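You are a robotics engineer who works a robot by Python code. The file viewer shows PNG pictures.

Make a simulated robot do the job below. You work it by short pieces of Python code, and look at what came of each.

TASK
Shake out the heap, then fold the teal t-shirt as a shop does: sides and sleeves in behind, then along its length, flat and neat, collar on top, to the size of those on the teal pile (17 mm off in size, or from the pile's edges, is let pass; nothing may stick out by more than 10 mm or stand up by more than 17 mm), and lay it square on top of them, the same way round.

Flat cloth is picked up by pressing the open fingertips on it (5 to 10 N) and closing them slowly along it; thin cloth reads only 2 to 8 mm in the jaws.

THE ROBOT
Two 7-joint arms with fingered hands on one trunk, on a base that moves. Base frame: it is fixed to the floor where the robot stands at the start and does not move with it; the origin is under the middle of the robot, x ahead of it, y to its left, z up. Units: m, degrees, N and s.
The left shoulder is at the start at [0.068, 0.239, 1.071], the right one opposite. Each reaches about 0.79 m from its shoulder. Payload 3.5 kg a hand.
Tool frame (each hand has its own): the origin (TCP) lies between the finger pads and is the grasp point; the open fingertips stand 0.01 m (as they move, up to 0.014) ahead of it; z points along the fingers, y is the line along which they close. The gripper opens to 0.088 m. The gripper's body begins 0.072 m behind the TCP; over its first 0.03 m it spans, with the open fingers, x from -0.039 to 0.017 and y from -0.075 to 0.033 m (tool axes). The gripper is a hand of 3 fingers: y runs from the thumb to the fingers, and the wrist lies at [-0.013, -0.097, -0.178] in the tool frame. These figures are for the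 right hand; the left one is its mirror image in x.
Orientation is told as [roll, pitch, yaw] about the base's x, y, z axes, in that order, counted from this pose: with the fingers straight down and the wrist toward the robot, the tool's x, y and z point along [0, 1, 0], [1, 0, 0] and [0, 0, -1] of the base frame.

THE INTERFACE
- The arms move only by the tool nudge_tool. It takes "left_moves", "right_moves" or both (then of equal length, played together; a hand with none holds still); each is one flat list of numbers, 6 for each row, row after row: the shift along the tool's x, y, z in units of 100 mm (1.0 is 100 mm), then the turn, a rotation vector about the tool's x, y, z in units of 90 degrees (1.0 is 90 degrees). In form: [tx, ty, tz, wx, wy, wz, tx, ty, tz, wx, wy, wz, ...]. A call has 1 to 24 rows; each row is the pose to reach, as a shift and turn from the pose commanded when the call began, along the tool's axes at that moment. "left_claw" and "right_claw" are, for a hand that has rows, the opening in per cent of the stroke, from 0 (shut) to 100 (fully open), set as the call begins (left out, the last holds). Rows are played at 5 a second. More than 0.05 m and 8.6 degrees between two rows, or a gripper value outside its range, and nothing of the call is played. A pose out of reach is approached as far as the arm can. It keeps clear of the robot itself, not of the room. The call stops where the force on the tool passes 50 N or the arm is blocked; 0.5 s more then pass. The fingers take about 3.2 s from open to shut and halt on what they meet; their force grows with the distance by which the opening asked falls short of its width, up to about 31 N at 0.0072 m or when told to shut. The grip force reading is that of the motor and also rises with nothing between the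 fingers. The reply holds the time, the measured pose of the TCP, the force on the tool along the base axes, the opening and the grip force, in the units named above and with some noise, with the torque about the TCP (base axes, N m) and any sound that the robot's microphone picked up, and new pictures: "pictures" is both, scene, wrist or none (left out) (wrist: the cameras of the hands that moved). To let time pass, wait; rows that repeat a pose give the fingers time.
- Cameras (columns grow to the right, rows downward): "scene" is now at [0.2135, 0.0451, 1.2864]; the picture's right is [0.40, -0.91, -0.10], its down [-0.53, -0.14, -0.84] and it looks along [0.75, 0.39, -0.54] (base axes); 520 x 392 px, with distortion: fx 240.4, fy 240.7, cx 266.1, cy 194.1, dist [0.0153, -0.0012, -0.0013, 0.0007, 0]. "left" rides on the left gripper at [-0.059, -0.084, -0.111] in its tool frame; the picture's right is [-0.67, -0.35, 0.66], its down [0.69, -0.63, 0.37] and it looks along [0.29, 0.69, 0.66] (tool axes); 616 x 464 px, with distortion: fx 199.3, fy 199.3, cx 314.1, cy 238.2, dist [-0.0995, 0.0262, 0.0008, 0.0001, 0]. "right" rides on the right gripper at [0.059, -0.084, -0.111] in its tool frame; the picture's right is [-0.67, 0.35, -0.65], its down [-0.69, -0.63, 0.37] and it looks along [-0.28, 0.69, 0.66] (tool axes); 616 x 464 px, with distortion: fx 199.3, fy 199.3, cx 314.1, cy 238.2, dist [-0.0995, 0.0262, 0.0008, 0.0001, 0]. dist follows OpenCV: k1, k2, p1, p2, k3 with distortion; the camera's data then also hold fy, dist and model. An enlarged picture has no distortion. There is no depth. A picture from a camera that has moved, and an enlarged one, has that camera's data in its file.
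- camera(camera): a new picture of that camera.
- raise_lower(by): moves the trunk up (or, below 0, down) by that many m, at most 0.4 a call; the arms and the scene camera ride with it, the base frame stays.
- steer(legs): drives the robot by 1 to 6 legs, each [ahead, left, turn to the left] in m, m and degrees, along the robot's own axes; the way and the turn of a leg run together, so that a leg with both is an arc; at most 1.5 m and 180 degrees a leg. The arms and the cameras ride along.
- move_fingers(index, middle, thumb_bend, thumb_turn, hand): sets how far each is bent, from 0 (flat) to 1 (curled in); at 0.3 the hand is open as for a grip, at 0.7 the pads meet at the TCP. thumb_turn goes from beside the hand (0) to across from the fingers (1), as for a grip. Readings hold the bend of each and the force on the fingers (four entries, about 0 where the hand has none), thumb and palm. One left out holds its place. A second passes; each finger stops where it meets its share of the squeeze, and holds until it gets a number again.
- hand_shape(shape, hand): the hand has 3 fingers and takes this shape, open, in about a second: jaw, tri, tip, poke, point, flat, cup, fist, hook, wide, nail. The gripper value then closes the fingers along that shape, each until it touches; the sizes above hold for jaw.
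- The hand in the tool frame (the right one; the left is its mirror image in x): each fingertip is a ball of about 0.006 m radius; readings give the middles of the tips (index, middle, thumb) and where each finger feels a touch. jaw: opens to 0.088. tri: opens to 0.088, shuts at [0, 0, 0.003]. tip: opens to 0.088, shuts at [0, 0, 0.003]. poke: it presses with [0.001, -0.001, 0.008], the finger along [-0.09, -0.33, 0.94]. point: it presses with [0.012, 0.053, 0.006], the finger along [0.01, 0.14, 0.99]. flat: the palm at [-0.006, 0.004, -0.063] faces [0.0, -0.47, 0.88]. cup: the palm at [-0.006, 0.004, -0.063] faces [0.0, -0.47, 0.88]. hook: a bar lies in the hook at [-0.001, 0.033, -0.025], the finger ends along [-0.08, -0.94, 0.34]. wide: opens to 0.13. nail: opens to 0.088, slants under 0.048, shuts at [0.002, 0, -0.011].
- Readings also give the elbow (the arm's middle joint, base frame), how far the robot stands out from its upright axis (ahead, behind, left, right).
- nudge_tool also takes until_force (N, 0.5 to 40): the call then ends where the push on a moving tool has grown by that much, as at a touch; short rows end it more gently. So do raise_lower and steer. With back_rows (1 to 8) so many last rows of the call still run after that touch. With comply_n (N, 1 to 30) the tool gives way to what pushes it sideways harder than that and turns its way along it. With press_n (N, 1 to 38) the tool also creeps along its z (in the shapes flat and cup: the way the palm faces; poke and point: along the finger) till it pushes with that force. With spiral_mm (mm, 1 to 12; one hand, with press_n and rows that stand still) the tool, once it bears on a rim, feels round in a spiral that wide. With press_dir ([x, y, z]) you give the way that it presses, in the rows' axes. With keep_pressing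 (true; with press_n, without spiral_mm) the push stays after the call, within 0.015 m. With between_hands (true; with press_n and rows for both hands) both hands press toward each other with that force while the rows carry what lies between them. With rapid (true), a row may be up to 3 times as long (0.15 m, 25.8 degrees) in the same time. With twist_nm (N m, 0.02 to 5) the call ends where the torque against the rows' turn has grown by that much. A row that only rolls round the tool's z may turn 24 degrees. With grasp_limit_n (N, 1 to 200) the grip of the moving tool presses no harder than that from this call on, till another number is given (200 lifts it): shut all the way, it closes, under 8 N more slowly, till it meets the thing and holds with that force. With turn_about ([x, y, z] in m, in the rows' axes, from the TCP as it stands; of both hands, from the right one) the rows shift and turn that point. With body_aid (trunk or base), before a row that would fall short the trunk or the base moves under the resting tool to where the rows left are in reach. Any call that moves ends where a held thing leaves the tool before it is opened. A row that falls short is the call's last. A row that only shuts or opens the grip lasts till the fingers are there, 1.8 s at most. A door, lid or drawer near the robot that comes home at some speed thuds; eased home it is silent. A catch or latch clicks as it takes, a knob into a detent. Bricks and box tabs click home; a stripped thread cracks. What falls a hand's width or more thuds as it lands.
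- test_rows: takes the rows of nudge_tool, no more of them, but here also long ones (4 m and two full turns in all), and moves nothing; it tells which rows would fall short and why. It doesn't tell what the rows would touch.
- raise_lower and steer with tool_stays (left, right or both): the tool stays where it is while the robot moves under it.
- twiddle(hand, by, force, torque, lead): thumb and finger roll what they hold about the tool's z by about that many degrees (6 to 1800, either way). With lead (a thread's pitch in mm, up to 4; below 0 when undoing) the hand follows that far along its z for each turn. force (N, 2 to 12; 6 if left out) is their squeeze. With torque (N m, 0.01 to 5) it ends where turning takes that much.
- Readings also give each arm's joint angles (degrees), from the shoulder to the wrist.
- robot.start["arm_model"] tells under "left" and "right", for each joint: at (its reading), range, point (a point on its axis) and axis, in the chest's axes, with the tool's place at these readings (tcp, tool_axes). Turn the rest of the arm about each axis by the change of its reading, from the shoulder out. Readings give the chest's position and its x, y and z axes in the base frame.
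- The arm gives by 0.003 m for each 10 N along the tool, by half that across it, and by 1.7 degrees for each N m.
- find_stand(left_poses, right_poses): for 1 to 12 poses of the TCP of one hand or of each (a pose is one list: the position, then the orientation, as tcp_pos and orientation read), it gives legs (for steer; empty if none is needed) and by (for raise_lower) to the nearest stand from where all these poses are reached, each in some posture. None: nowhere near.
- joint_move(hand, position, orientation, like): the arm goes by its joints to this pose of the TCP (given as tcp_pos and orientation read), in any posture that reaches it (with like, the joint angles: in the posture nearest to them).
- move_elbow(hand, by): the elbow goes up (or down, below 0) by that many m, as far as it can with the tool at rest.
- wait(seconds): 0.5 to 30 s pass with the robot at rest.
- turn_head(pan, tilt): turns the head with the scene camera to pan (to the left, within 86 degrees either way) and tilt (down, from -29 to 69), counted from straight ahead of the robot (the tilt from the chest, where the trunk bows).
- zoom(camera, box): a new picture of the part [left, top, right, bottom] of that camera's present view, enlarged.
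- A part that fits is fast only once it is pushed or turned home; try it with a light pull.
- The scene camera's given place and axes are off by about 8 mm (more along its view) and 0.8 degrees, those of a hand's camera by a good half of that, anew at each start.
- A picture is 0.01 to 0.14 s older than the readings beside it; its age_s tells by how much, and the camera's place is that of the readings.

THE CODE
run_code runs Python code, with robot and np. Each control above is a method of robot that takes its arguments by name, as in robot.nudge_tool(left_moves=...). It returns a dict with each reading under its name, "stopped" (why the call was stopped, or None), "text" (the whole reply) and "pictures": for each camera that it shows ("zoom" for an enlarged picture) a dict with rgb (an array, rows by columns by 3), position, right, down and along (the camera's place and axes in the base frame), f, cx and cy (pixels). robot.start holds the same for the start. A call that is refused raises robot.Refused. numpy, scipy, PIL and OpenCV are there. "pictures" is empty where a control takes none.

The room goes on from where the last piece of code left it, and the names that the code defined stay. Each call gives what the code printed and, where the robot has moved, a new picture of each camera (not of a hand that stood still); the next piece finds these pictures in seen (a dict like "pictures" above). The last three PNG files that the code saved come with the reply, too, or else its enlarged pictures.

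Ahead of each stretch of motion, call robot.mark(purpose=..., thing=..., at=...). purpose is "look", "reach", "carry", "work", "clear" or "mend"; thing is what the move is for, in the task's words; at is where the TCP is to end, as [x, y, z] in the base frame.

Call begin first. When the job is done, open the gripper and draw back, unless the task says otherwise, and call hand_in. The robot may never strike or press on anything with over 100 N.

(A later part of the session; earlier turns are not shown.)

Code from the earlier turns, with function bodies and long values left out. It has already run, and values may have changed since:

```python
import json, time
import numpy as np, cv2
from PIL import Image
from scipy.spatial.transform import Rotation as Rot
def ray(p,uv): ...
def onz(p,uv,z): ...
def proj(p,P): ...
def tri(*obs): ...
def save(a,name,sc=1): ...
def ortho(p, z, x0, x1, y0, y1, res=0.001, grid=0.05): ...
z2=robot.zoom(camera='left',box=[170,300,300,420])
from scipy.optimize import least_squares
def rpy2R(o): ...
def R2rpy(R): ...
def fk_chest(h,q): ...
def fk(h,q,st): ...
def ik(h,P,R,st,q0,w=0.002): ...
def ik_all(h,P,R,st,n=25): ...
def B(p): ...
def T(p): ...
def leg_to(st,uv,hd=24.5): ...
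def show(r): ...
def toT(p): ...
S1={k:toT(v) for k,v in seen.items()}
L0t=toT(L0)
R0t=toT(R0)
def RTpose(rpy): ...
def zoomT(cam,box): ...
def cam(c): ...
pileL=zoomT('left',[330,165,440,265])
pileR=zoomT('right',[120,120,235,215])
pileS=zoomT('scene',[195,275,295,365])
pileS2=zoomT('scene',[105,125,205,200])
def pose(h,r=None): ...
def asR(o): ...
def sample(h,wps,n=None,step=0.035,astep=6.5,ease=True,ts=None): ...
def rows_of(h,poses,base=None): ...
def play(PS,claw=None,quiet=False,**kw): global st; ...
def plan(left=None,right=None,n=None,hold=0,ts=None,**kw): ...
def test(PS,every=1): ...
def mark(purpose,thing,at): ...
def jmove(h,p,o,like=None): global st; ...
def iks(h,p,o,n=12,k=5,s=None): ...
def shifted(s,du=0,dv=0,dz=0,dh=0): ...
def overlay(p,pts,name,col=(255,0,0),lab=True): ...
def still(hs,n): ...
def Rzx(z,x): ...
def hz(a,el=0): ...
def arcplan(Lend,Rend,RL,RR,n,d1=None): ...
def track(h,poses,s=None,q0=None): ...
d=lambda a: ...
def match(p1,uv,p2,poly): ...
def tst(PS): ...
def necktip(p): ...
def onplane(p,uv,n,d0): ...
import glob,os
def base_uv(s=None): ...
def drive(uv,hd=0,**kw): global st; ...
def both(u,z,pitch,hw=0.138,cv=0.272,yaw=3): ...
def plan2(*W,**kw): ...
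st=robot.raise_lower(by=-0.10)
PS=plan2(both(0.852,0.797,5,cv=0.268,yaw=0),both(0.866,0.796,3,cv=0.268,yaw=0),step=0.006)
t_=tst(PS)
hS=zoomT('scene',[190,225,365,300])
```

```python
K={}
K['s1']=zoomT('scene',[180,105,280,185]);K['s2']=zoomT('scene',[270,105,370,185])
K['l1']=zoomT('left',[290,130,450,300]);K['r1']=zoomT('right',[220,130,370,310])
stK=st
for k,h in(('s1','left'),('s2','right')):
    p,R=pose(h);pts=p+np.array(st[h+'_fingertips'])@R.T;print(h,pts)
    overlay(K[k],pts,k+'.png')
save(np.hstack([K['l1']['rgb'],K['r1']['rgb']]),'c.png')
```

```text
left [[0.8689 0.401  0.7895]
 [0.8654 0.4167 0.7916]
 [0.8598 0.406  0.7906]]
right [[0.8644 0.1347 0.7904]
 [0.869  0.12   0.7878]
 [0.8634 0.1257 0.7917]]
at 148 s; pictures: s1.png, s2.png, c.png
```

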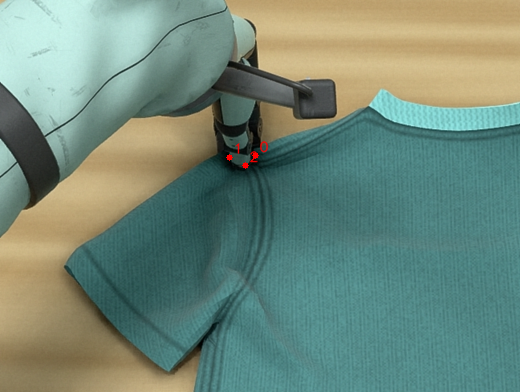

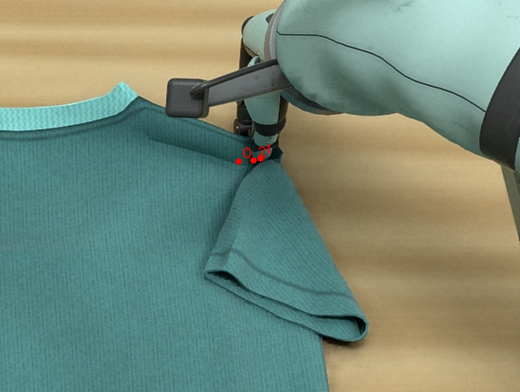

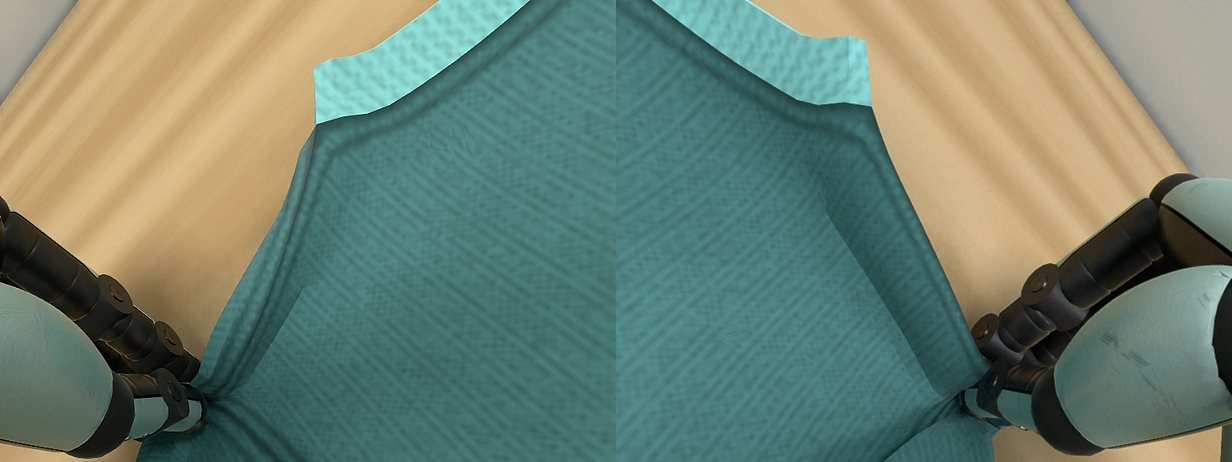

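```python
mark('clear','teal t-shirt',[0.87,0.41,0.88])
PS=plan2(both(0.872,0.80,3,cv=0.268,yaw=0),n=5)
r=play(PS,claw={'left':42,'right':42},quiet=True)
PS=plan2(both(0.875,0.84,0,cv=0.268,hw=0.142,yaw=0),both(0.85,0.92,0,cv=0.268,hw=0.16,yaw=0),step=0.025)
r=play(PS)
hS=zoomT('scene',[170,105,370,280]);save(hS['rgb'],'a.png',1.8)
save(ortho(hS,0.785,0.45,0.97,0.0,0.56,res=0.0006,grid=0.05),'b.png')
```

```text
t 151.0 stopped None
left T [0.8503 0.428  0.9202] rpyT [ 0.3 -0.1 -0. ] F [-1.8 -0.9 -1.4] w 0.0382 gf 0.1 ff [0.1, 0.0, 0.0, 0.0, 0.1, 0.0] q [55.5, 29.8, -33.3, 85.1, 56.6, -97.5, 71.4] elbowT [0.53 0.62 1.03]
right T [0.8504 0.1088 0.9202] rpyT [0.1 0.5 0.2] F [2.4 0.4 2.4] w 0.0376 gf 0.1 ff [0.0, 0.0, 0.1, 0.0, 0.1, 0.1] q [66.6, 47.5, -57.3, 87.1, 68.2, -80.4, 77.9] elbowT [ 0.54 -0.1   1.1 ]
chestT [0.2396 0.2852 1.1767] tilt 6.4 travel [-0.253, 0.201] base [0.0921, 0.3556, 24.7]
["left joints allow a turn about the tool's z of: [100.0, -90.0]", "right joints allow a turn about the tool's z of: [80.0, -100.0]"]
at 151 s; pictures: scene, right, left, a.png, b.png
```

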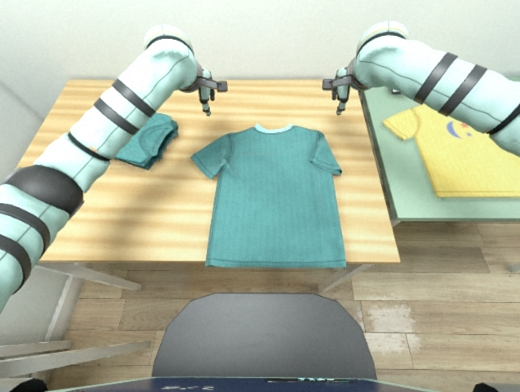

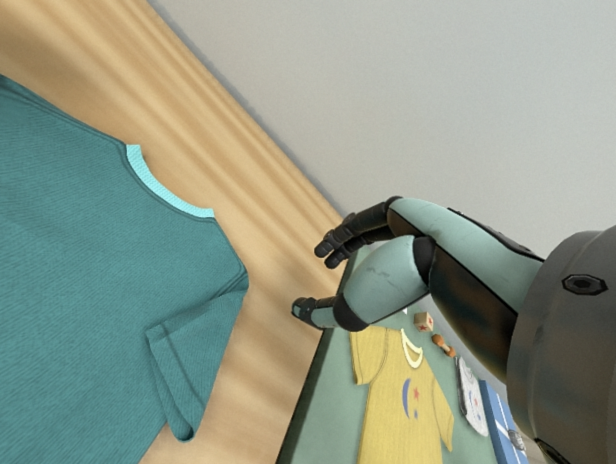

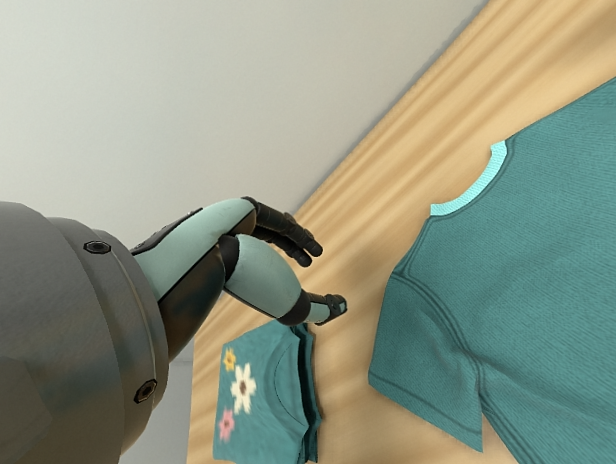

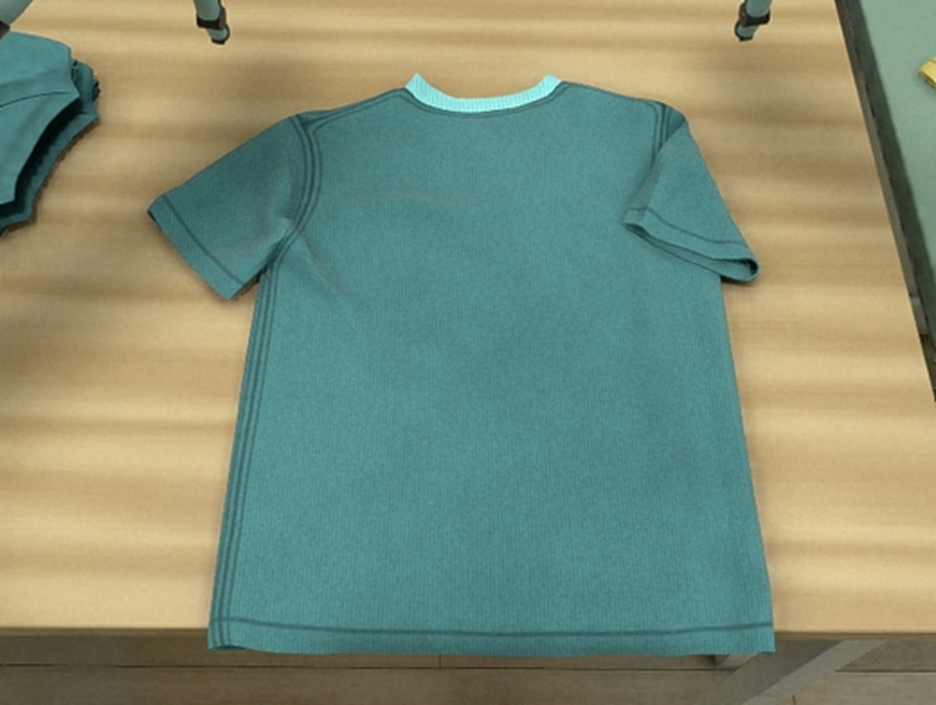

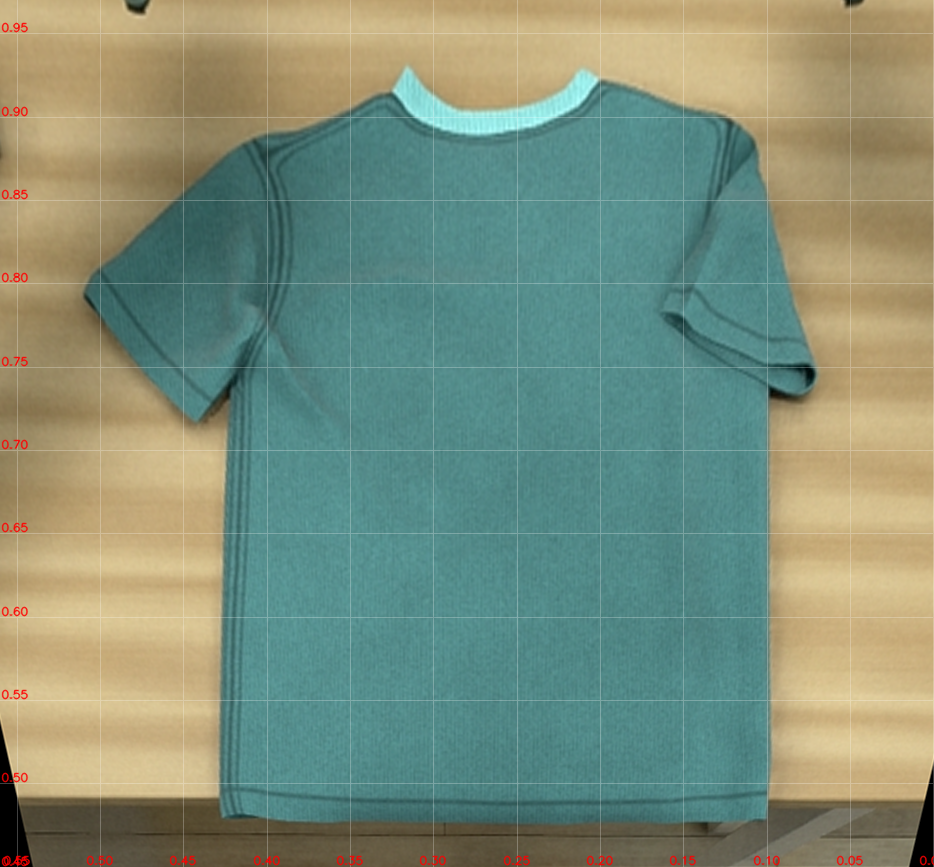

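```python
K['Sfull']=hS;stK2=st
K['pl']=zoomT('left',[195,310,345,464]);save(K['pl']['rgb'],'a.png',1.6)
K['lsh']=zoomT('left',[350,120,600,464]);save(K['lsh']['rgb'],'b.png',1.6)
K['rsh']=zoomT('right',[90,120,290,464]);save(K['rsh']['rgb'],'c.png',1.6)
print(sorted(os.listdir('pics'))[:14],len(os.listdir('pics')))
```

```text
['000_left.json', '000_left.png', '000_right.json', '000_right.png', '000_scene.json', '000_scene.png', '001_left.json', '001_left.png', '001_right.json', '001_right.png', '001_scene.json', '001_scene.png', '002_zoom.json', '002_zoom.png'] 450
at 151 s; pictures: a.png, b.png, c.png
```

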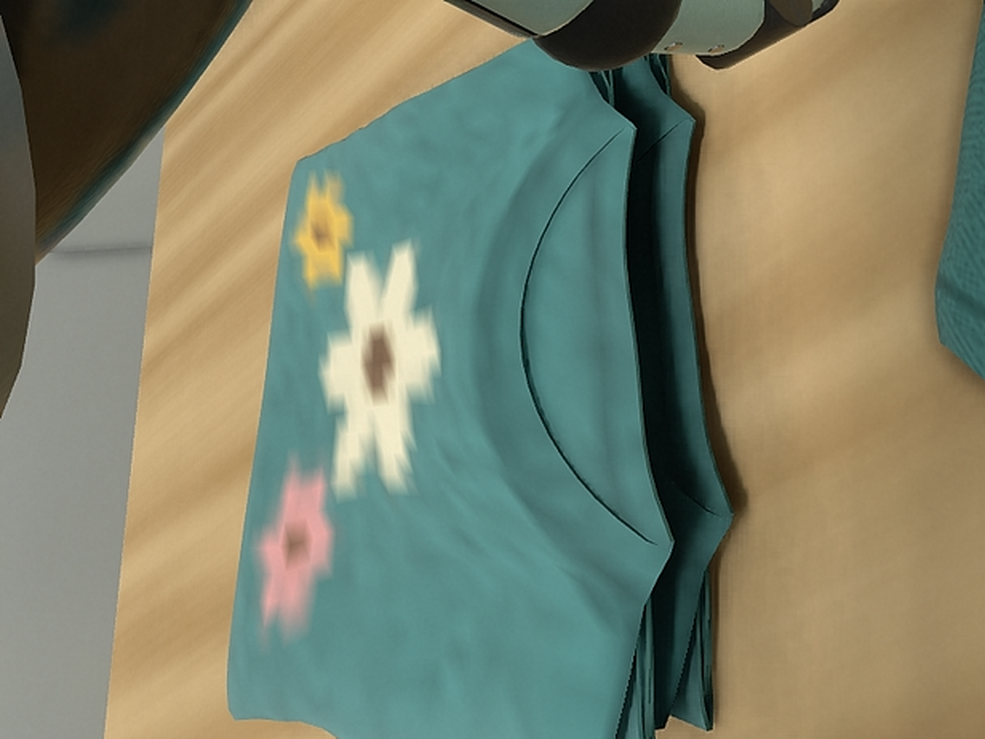

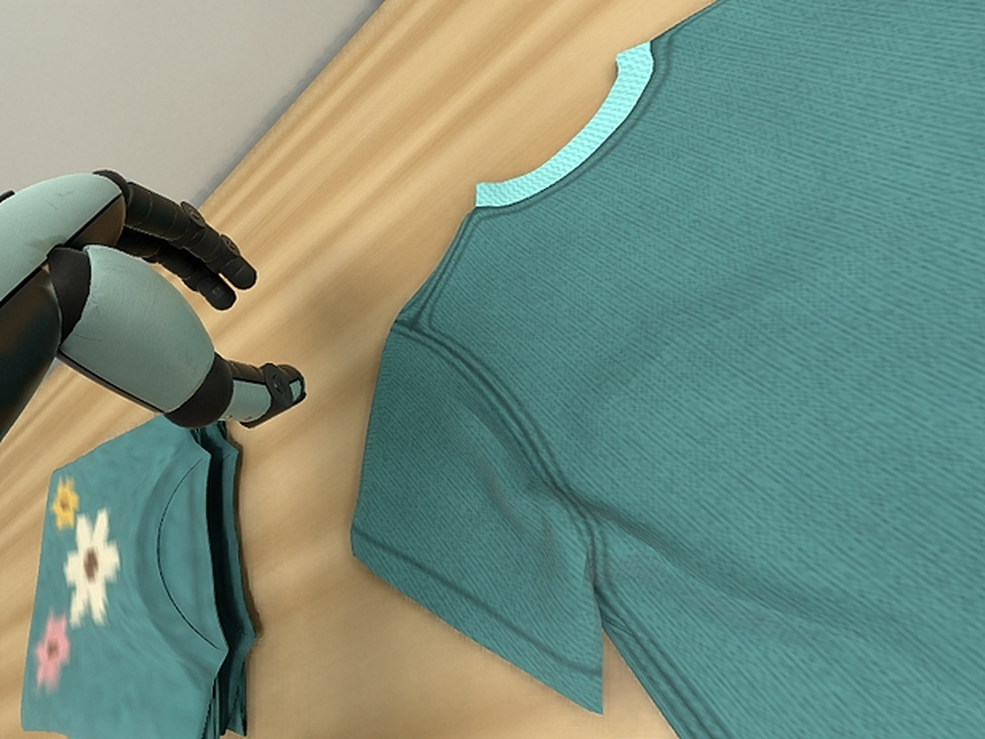

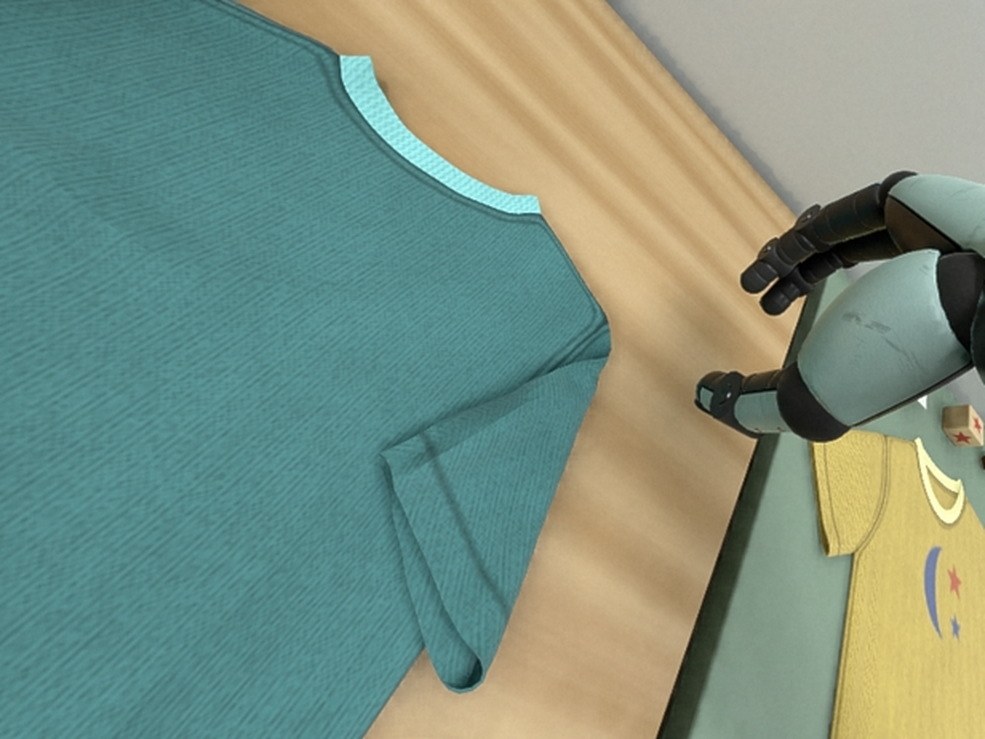

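```python
print(open('pics/002_zoom.json').read()[:400])
def load(n):
    f=glob.glob('pics/%03d_*.json'%n);out={}
    for j in f:
        p=json.load(open(j));p['rgb']=np.array(Image.open(j[:-5]+'.png').convert('RGB'));out[j.split('_')[-1][:-5]]=p
    return out
K['fl']=zoomT('left',[285,225,365,335]);K['fr']=zoomT('right',[275,225,355,335]);K['fs']=zoomT('scene',[185,70,245,125]);K['fs2']=zoomT('scene',[315,70,375,125])
K['c1']=zoomT('scene',[370,235,430,285]);K['c2']=zoomT('scene',[40,55,100,105])
def ov(p,pts):
    im=np.ascontiguousarray(p['rgb']).copy()
    for i,uv in enumerate(proj(p,pts)):
        if abs(uv).max()<5000: cv2.circle(im,(int(uv[0]),int(uv[1])),2,(255,0,0),-1)
    return im
TP={h:pose(h)[0]+np.array(st[h+'_fingertips'])@pose(h)[1].T for h in('left','right')}
save(np.hstack([ov(K['fl'],TP['left']),ov(K['fr'],TP['right'])]),'a.png')
save(np.hstack([ov(K['fs'],TP['left']),ov(K['fs2'],TP['right'])]),'b.png')
save(np.hstack([K['c1']['rgb'],K['c2']['rgb']]),'c.png')
print(proj(K['fl'],TP['left']),proj(K['fr'],TP['right']),proj(K['fs'],TP['left']),proj(K['fs2'],TP['right']))
```

```text
{"position": [0.2374, 0.4005, 1.1376], "right": [-0.3508, -0.671, -0.6532], "down": [-0.6293, 0.6855, -0.3662], "along": [0.6934, 0.2826, -0.6628], "f": 736.4, "cx": 129.8, "cy": 224.2, "age_s": 0.03}
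[[259.1684 104.9813]
 [214.175  147.7667]
 [346.4283 331.5164]] [[298.5884 103.1182]
 [338.1259 153.0576]
 [215.8481 331.7622]] [[253.3432 223.5766]
 [215.3214 222.8573]
 [225.2406 321.2749]] [[166.6702 224.3219]
 [204.2029 228.8553]
 [202.0798 320.0981]]
at 151 s; pictures: a.png, b.png, c.png
```

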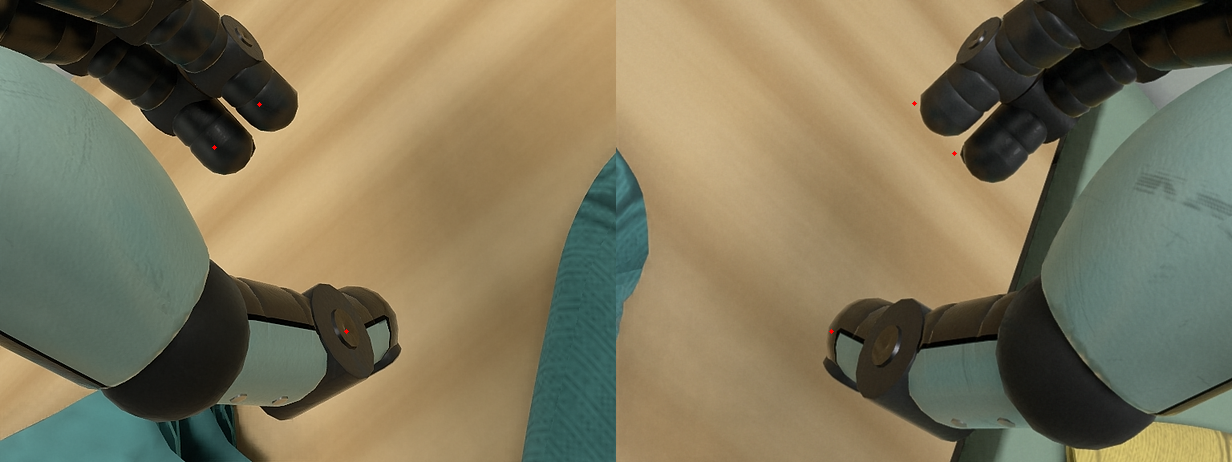

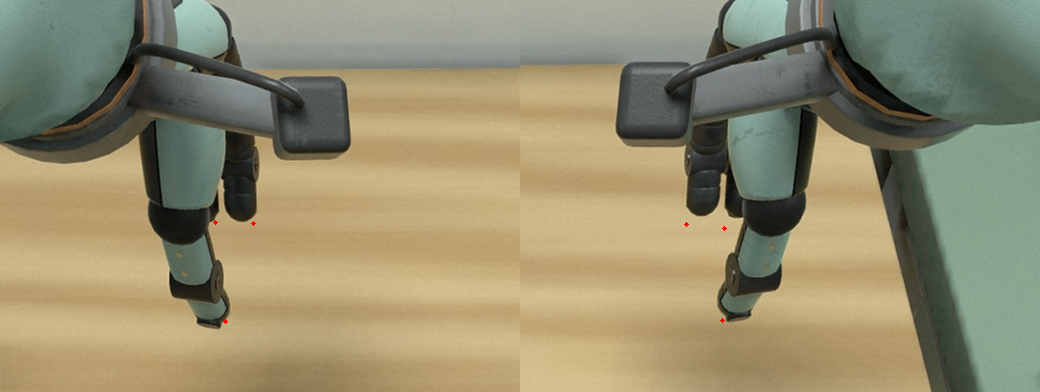

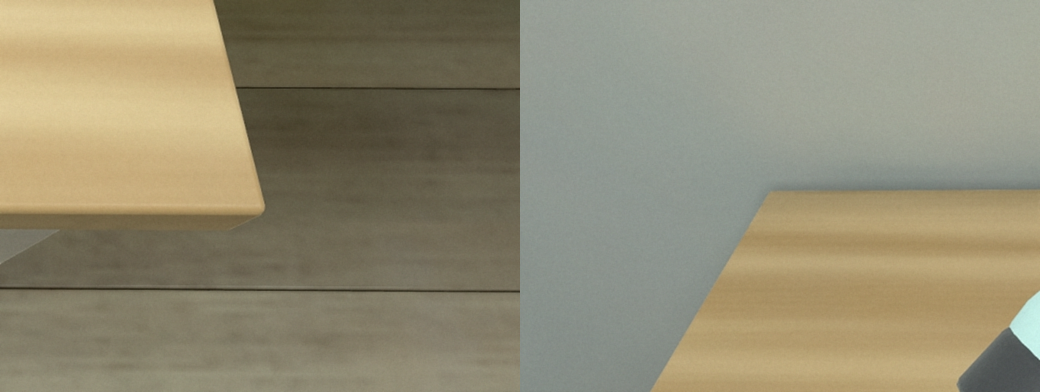

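```python
z2t=toT(z2['pictures']['zoom'])
OB=[] # (name, camname, pic, uv, sigma_px)
def add(nm,c,p,uv,s=2.0): OB.append((nm,c,p,np.array(uv,float),s))
views=[('left',pileL,1),('right',pileR,1),('scene',pileS,1),('scene',pileS2,1),('left',z2t,1),('left',K['pl'],1.6)]
PP={'fl':[(238,247),(318,194),(241,149),(232,173),(265,226),(378,362)],'pk':[(208,325),(197,142),(163,156),(134,208),(238,318),(296,545)],'ye':[(173,228),(357,134),(250,88),(213,106),(232,204),(322,228)],
'E':[(458,197),(362,392),(322,303),(381,281),(370,175),(673,542)],'F':[(392,98),(502,357),(409,211),(449,169),(348,66),(636,128)],'Eb':[(472,208),(360,415),(328,326),(398,300),(398,167),(733,514)],'Fb':[(413,107),(499,380),(418,237),(468,191),(374,60),(695,120)],
'Cb':[(471,280),(269,406),(264,353),(339,347),(401,241),(712,730)],'A':[(187,398),(76,96),(95,168),(54,247),(222,408),(232,716)],'B':[(128,223),(374,94),(253,51),(200,68),(214,187),(297,161)],'C':[(445,262),(268,370),(254,315),(308,316),(355,250),None],'D':[(340,82),(529,315),(415,160),(441,118),(322,50),None]}
for k,v in PP.items():
    for (c,p,sc),uv in zip(views,v):
        if uv: add(k,c,p,np.array(uv)/sc,6 if k in 'ABCD' else 2.5)
SP={'lcb':[(404,88),(475,206),(340,56)],'lnt':[(417,73),(477,183),(371,56)],'rcb':[(562,83),(651,41),(541,213)],'rnt':[(549,75),(617,55),(537,196)],'lsl':[(229,299),(601,714),None],'lst':[(148,210),(352,550),None],'rsc':[(624,221),None,(382,454)]}
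for k,v in SP.items():
    for (c,p,sc),uv in zip([('scene',K['Sfull'],1.8),('left',K['lsh'],1.6),('right',K['rsh'],1.6)],v):
        if uv: add(k,c,p,np.array(uv)/sc,1.5)
for c,p,uv,s_ in[('left',L0t,(482,152),1.2),('right',R0t,(202,228),1.5),('left',S1['left'],(488,206),1.2),('right',S1['right'],(185,255),1.5),('scene',K['c1'],(264,210),3)]: add('tc',c,p,uv,s_)
FIX={'li':TP['left'][0],'lm':TP['left'][1],'lt':TP['left'][2],'ri':TP['right'][0],'rm':TP['right'][1],'rt':TP['right'][2]}
for k,c,p,uv,s_ in[('li','left',K['fl'],(270,103),5),('lm','left',K['fl'],(226,146),5),('lt','left',K['fl'],(368,320),10),('ri','right',K['fr'],(333,108),5),('rm','right',K['fr'],(376,154),5),('rt','right',K['fr'],(244,330),10),('li','scene',K['fs'],(240,205),4),('lt','scene',K['fs'],(211,308),5),('ri','scene',K['fs2'],(183,199),4),('rt','scene',K['fs2'],(217,301),5)]: add(k,c,p,uv,s_)
CAL={c:np.zeros(6) for c in('scene','left','right')}
def corr(p,x):
    M=np.stack([p['right'],p['down'],p['along']],1);q=dict(p);q['position']=np.array(p['position'])+M@x[:3]
    M=M@Rot.from_rotvec(x[3:]).as_matrix();q['right'],q['down'],q['along']=M.T;return q
def BA(OB,FIX,ZP):
    names=sorted({o[0] for o in OB if o[0] not in FIX})
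    X0=np.array([tri(*[(o[2],o[3]) for o in OB if o[0]==n])[0] for n in names])
    def f(x):
        cal={c:x[6*i:6*i+6] for i,c in enumerate(CAL)};X=dict(zip(names,x[18:].reshape(-1,3)));X.update(FIX);res=[]
        for nm,c,p,uv,s_ in OB: res+=list((proj(corr(p,cal[c]),X[nm])[0]-uv)/s_)
        for c in cal:
            k=1 if c=='scene' else 0.55;res+=list(cal[c][:3]/(0.006*k))+list(cal[c][3:]/np.radians(0.55*k))
        for nm,(z,s_) in ZP.items(): res.append((X[nm][2]-z)/s_)
        return np.array(res)
    r=least_squares(f,np.r_[np.zeros(18),X0.ravel()],loss='soft_l1',x_scale=0.01)
    return {c:r.x[6*i:6*i+6] for i,c in enumerate(CAL)},dict(zip(names,r.x[18:].reshape(-1,3))),f(r.x)
cal,X,res=BA(OB,FIX,{'tc':(0.779,0.003)})
for c in cal: print(c,cal[c][:3]*1000,np.degrees(cal[c][3:]))
for k in X: print(k,X[k])
print('rms',np.sqrt((res**2).mean()));print([(o[0],o[1],res[2*i:2*i+2].round(1)) for i,o in enumerate(OB) if abs(res[2*i:2*i+2]).max()>2])
```

```text
scene [ 6.3334 -1.287  16.1431] [-0.1866 -0.5796 -0.0438]
left [-1.3785  0.6142 -2.0635] [ 0.0513 -0.2859 -0.3542]
right [-6.4896 -0.3833  2.1945] [-0.0374  0.0316  0.1728]
A [0.7979 0.8025 0.8177]
B [0.9621 0.7547 0.819 ]
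C [0.746  0.6238 0.8177]
Cb [0.7446 0.6171 0.7844]
D [0.9146 0.5735 0.8172]
E [0.779  0.5885 0.811 ]
Eb [0.779  0.5841 0.7898]
F [0.8738 0.5614 0.8112]
Fb [0.8726 0.5535 0.7899]
fl [0.8645 0.706  0.8166]
lcb [0.896  0.3239 0.7958]
lnt [0.9025 0.3143 0.8042]
lsl [0.7123 0.4371 0.7892]
lst [0.7906 0.5054 0.7836]
pk [0.8298 0.7585 0.8195]
rcb [0.9066 0.2046 0.7906]
rnt [0.9155 0.2145 0.7885]
rsc [0.7717 0.169  0.7968]
tc [ 0.4974 -0.0235  0.7781]
ye [0.9214 0.732  0.8212]
rms 0.4375809639854156
[]
at 151 s; pictures: none, as the robot has not moved
```

```python
CAL=cal
_toT=toT
def zoomT(cam_,box): return corr(toT(robot.zoom(camera=cam_,box=[int(b) for b in box])['pictures']['zoom']),CAL[cam_])
def cam(c): return corr(toT(robot.camera(camera=c)['pictures'][c]),CAL[c])
def gam(a,g=0.5): return (255*(np.asarray(a)/255.)**g).astype(np.uint8)
a=zoomT('left',[275,320,345,464]);save(gam(a['rgb'][:,150:470]),'a.png',2)
save(gam(pileS2['rgb'][180:370,30:480]),'b.png',2.2)
save(gam(z2t['rgb'][30:420,190:420]),'c.png',2.4)
```

```text
at 151 s; pictures: a.png, b.png, c.png
```

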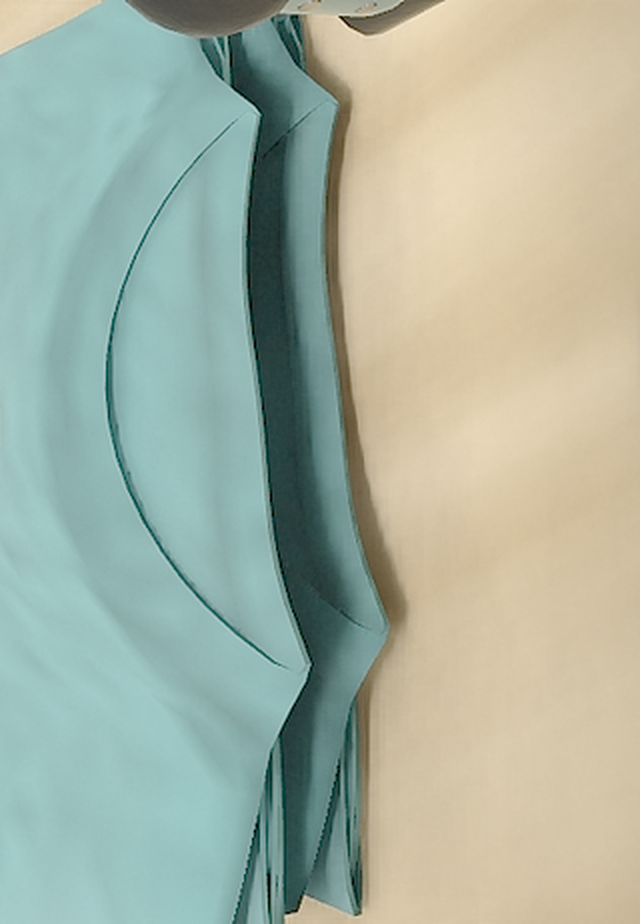

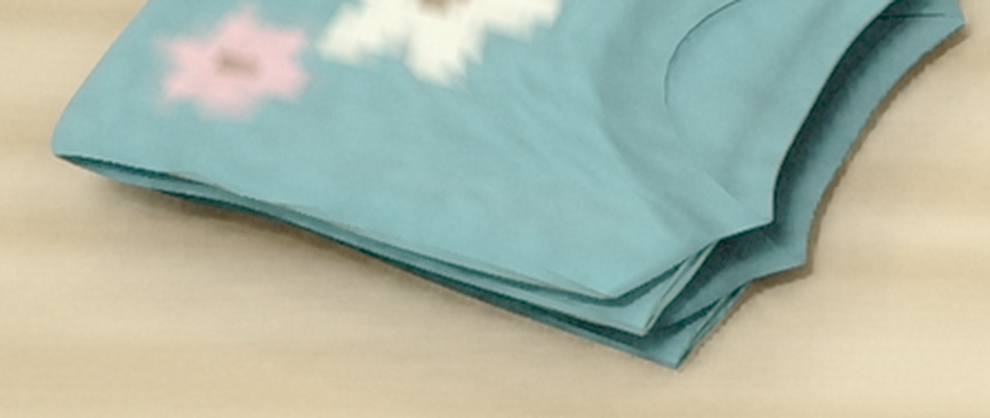

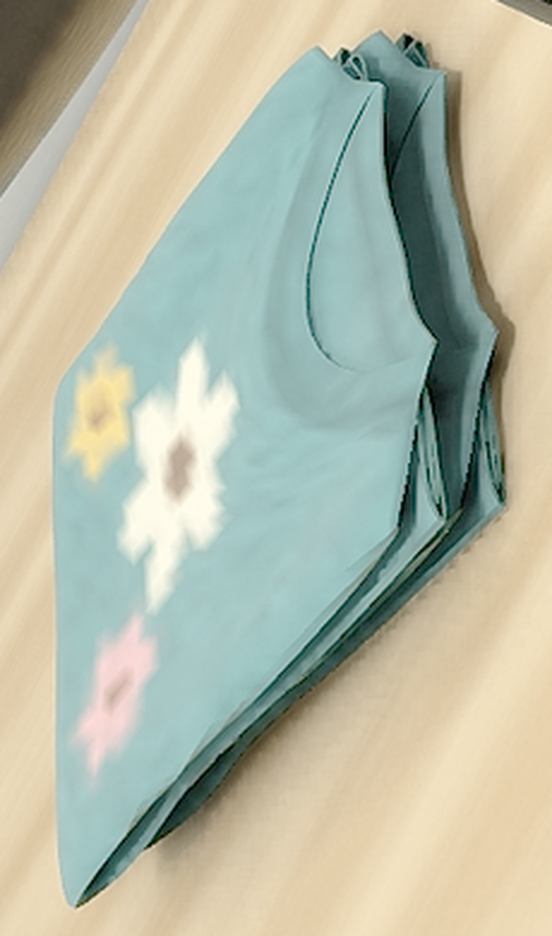

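```python
hS=zoomT('scene',[170,105,370,280]);save(ortho(hS,0.786,0.46,0.94,0.03,0.53,res=0.0005,grid=0.02),'a.png')
hR=zoomT('right',[110,230,280,464]);save(ortho(hR,0.795,0.70,0.92,0.04,0.24,res=0.0003,grid=0.02),'b.png')
hS2=zoomT('scene',[295,120,355,185]);save(ortho(hS2,0.795,0.70,0.92,0.04,0.24,res=0.0003,grid=0.02),'c.png')
```

```text
at 151 s; pictures: a.png, b.png, c.png
```

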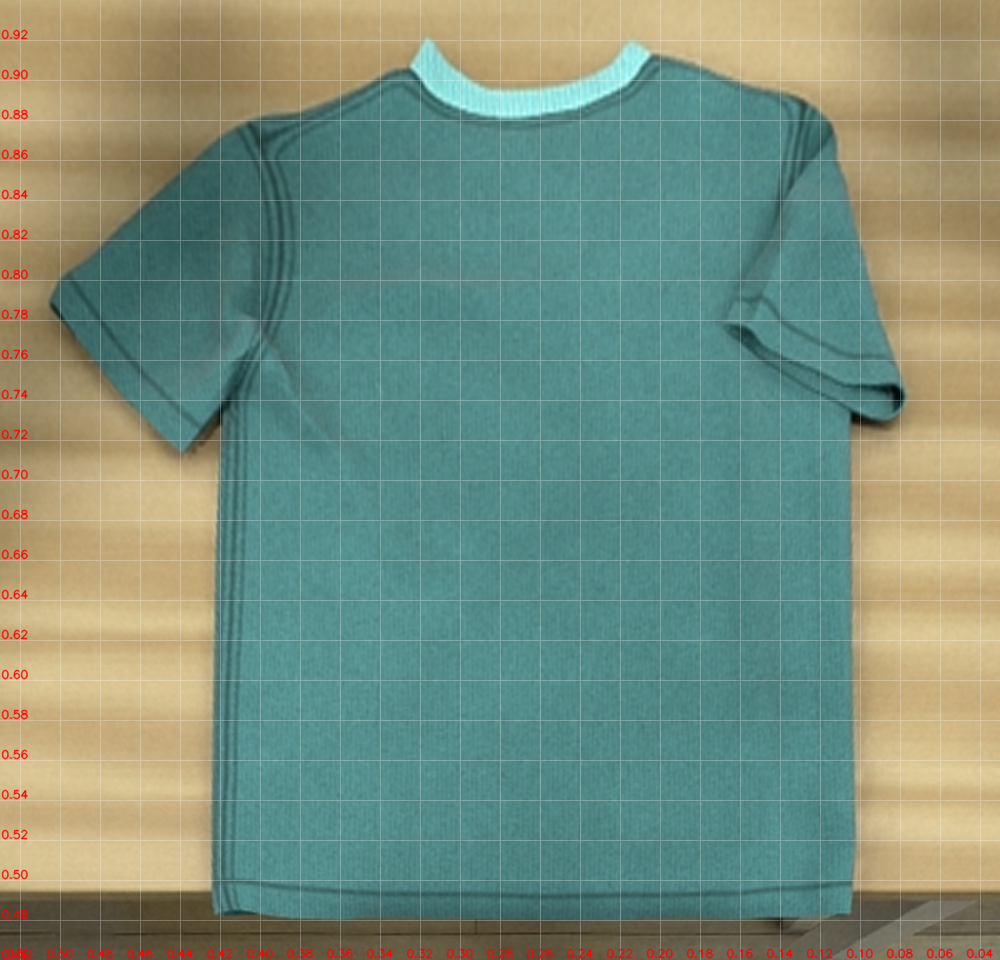

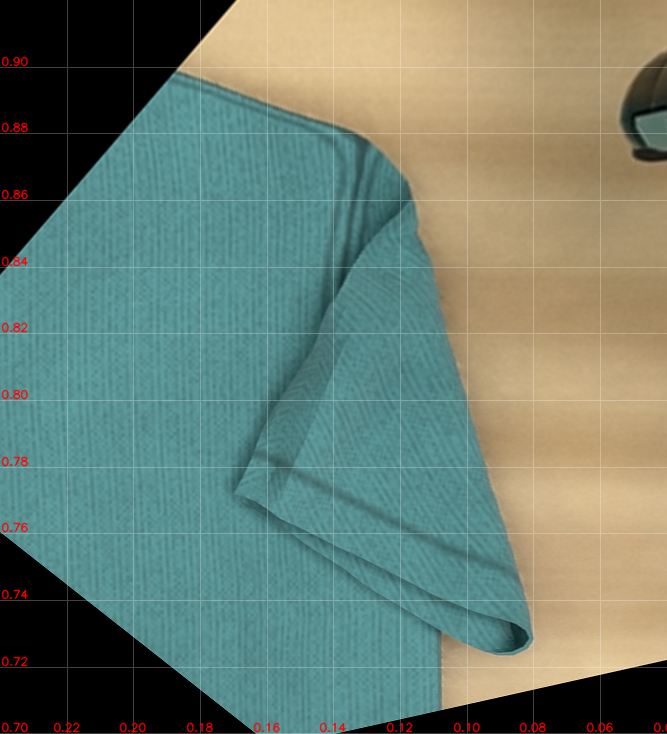

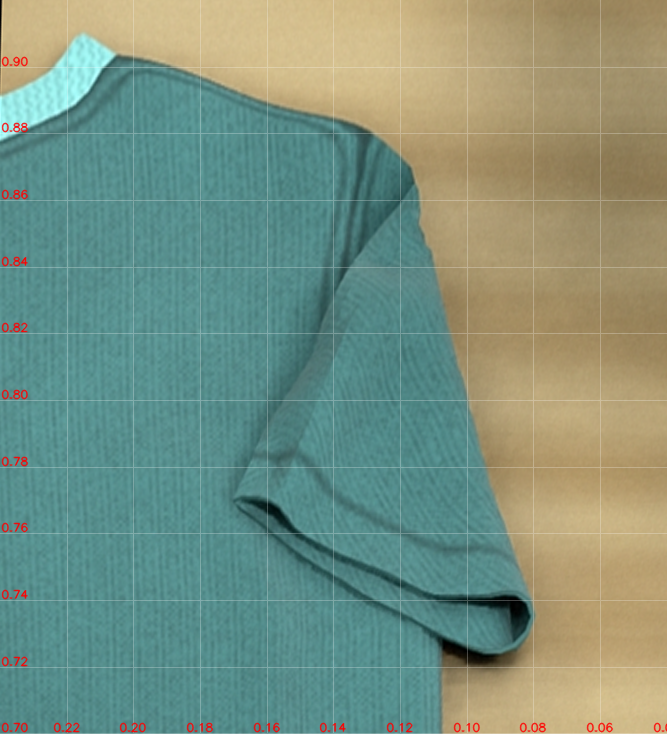

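```python
PS=plan(left=[([0.66,0.28,0.90],[0,2,-45]),([0.513,0.115,0.83],[0,4,-85])],right=[([0.80,0.12,0.88],[0,0,35]),([0.778,0.143,0.84],[0,0,60])])
print(len(PS['left']),tst(PS));print(track('left',PS['left']),track('right',PS['right']))
PS2=plan(left=[([0.66,0.28,0.90],[0,2,-45]),([0.513,0.115,0.83],[0,4,-85]),([0.513,0.115,0.79],[0,4,-85]),([0.513,0.176,0.83],[0,0,-85]),([0.513,0.22,0.80],[0,-15,-85])],right=[([0.80,0.12,0.88],[0,0,35]),([0.778,0.143,0.84],[0,0,60]),([0.778,0.143,0.80],[0,0,60]),([0.785,0.176,0.88],[0,0,45]),([0.79,0.30,0.80],[0,-10,31])],ts=[0.25,0.5,0.6,0.8,1])
print(tst(PS2))
```

```text
17 every row is in reach
(array([ 49.,   3., -66.,  99.,  65., -87.,  29.]), np.float64(0.0), 26, array([0.49, 0.48, 0.96]), array([0.52, 0.17, 0.97])) (array([ 56.,  48., -56.,  84.,  96., -57.,  -7.]), np.float64(0.0), 52, array([ 0.52, -0.12,  1.06]), array([0.76, 0.08, 0.97]))
every row is in reach
at 151 s; pictures: scene
```

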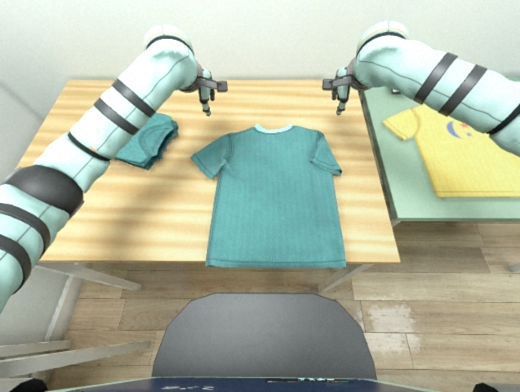

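```python
mark('reach','teal t-shirt (right side and sleeve)',[0.513,0.115,0.79])
PS=plan(left=[([0.66,0.28,0.90],[0,2,-45]),([0.513,0.115,0.815],[0,4,-85])],right=[([0.80,0.12,0.88],[0,0,35]),([0.779,0.141,0.83],[0,0,60])])
r=play(PS,claw={'left':35,'right':30})
def tipsT(h): 
    p,R=pose(h);return p+np.array(st[h+'_fingertips'])@R.T
def handzoom(h,m=70,up=50,dn=90):
    c=(325,283) if h=='left' else (318,283)
    return zoomT(h,[c[0]-m-(0 if h=='left' else 25),c[1]-up,c[0]+m+(25 if h=='left' else 0),c[1]+dn])
def handview(zs,name='a.png'):
    ims=[]
    for h in zs:
        p=handzoom(h);t=tipsT(h);t2=t.copy();t2[:,2]=zs[h];im=ov(p,t)
        for uv in proj(p,t2): cv2.circle(im,(int(uv[0]),int(uv[1])),4,(255,255,0),1)
        ims.append(im)
    save(np.hstack(ims),name)
handview({'left':0.783,'right':0.797});print(tipsT('left'),tipsT('right'))
```

```text
t 155.0 stopped None
left T [0.5108 0.1145 0.8164] rpyT [  0.1   3.9 -85. ] F [-1.   0.3 -0.7] w 0.0311 gf 0.2 ff [0.0, 0.1, 0.0, 0.0, 0.1, 0.1] q [48.8, 3.2, -67.4, 97.6, 62.8, -84.0, 28.3] elbowT [0.49 0.48 0.96]
right T [0.7794 0.1397 0.8304] rpyT [-0.1 -0.1 60.2] F [1.1 0.3 1.4] w 0.027 gf 0.1 ff [0.0, 0.1, 0.0, 0.0, 0.0, 0.0] q [55.9, 48.3, -58.0, 83.2, 96.8, -54.4, -9.6] elbowT [ 0.51 -0.12  1.06]
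chestT [0.2385 0.2841 1.1769] tilt 6.4 travel [-0.253, 0.201] base [0.0921, 0.3556, 24.7]
["left joints allow a turn about the tool's z of: [80.0, -50.0]", "right joints allow a turn about the tool's z of: [140.0, -70.0]"]
[[0.5077 0.0928 0.812 ]
 [0.5219 0.0949 0.8121]
 [0.509  0.1365 0.8157]] [[0.7845 0.1585 0.8268]
 [0.7971 0.1518 0.8278]
 [0.7698 0.1233 0.8288]]
at 155 s; pictures: scene, right, left, a.png
```

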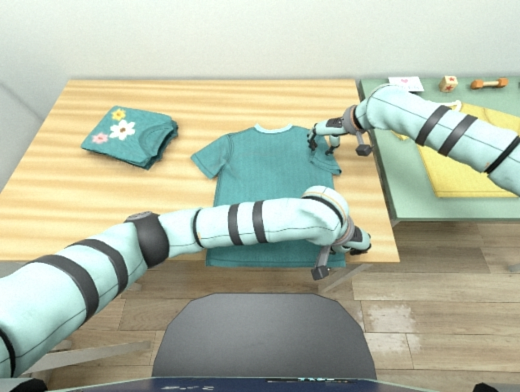

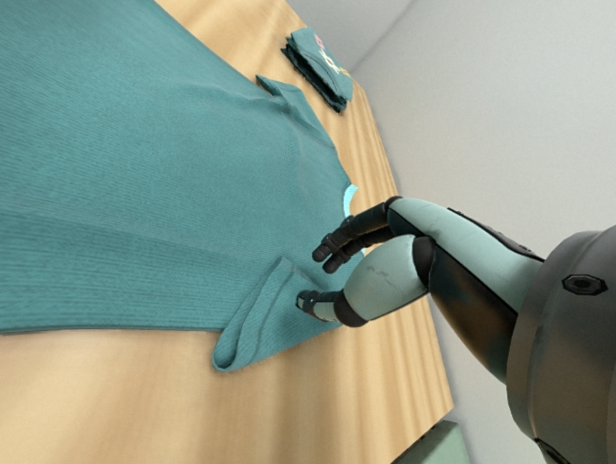

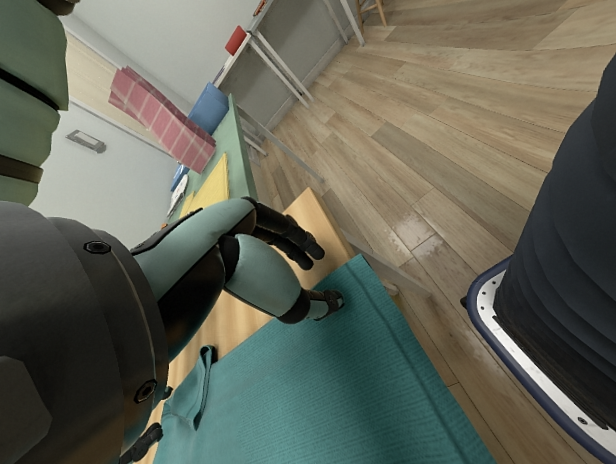

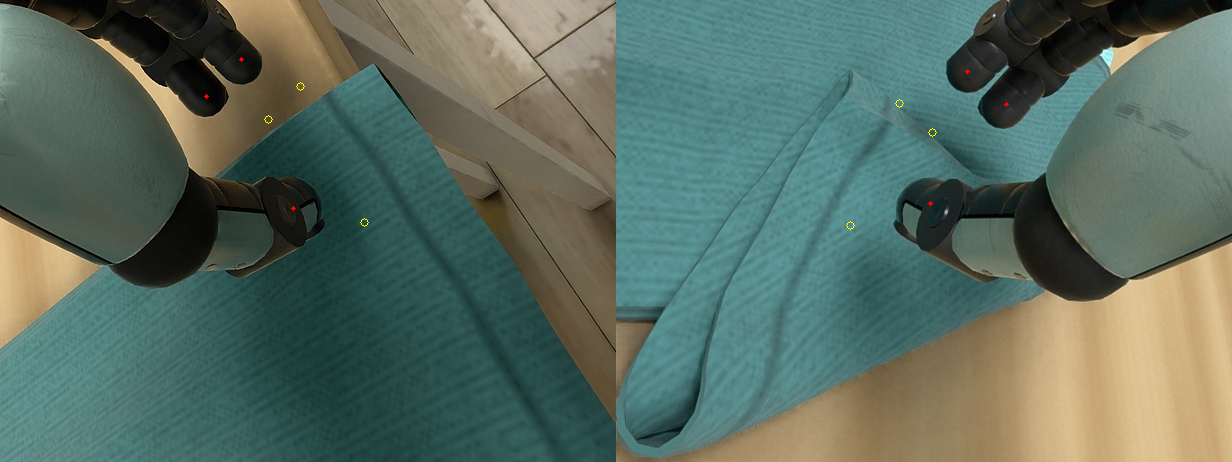

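```python
F0={h:T(st[h+'_force']) for h in('left','right')}
r=play(plan(left=[([0.513,0.1135,0.789],[0,4,-85])],right=[([0.7755,0.1345,0.800],[0,0,60])],n=7,hold=2))
handview({'left':0.783,'right':0.79});print(tipsT('left'),tipsT('right'))
```

```text
t 157.0 stopped None
left T [0.5133 0.1133 0.7911] rpyT [  0.    3.6 -85. ] F [-2.7 -0.1  6.4] w 0.0317 gf 0.1 ff [4.2, 0.9, 0.0, 0.0, 0.0, 0.0] q [47.0, 3.0, -68.6, 93.8, 60.0, -79.0, 24.2] elbowT [0.48 0.48 0.95]
right T [0.7754 0.1339 0.7993] rpyT [-0.1  0.2 59.8] F [2.9 0.1 1.7] w 0.027 gf 0.0 ff [0.0, 0.0, 0.1, 0.1, 0.0, 0.0] q [53.2, 46.6, -58.2, 80.4, 95.2, -51.8, -13.0] elbowT [ 0.51 -0.12  1.05]
chestT [0.2382 0.2842 1.1769] tilt 6.4 travel [-0.253, 0.201] base [0.0921, 0.3556, 24.7]
["left joints allow a turn about the tool's z of: [80.0, -40.0]", "right joints allow a turn about the tool's z of: [140.0, -70.0]"]
[[0.5103 0.0933 0.7877]
 [0.5245 0.0938 0.7869]
 [0.5116 0.1354 0.7903]] [[0.7807 0.1527 0.7956]
 [0.7932 0.1459 0.7966]
 [0.7657 0.1176 0.7978]]
at 157 s; pictures: scene, right, left, a.png
```

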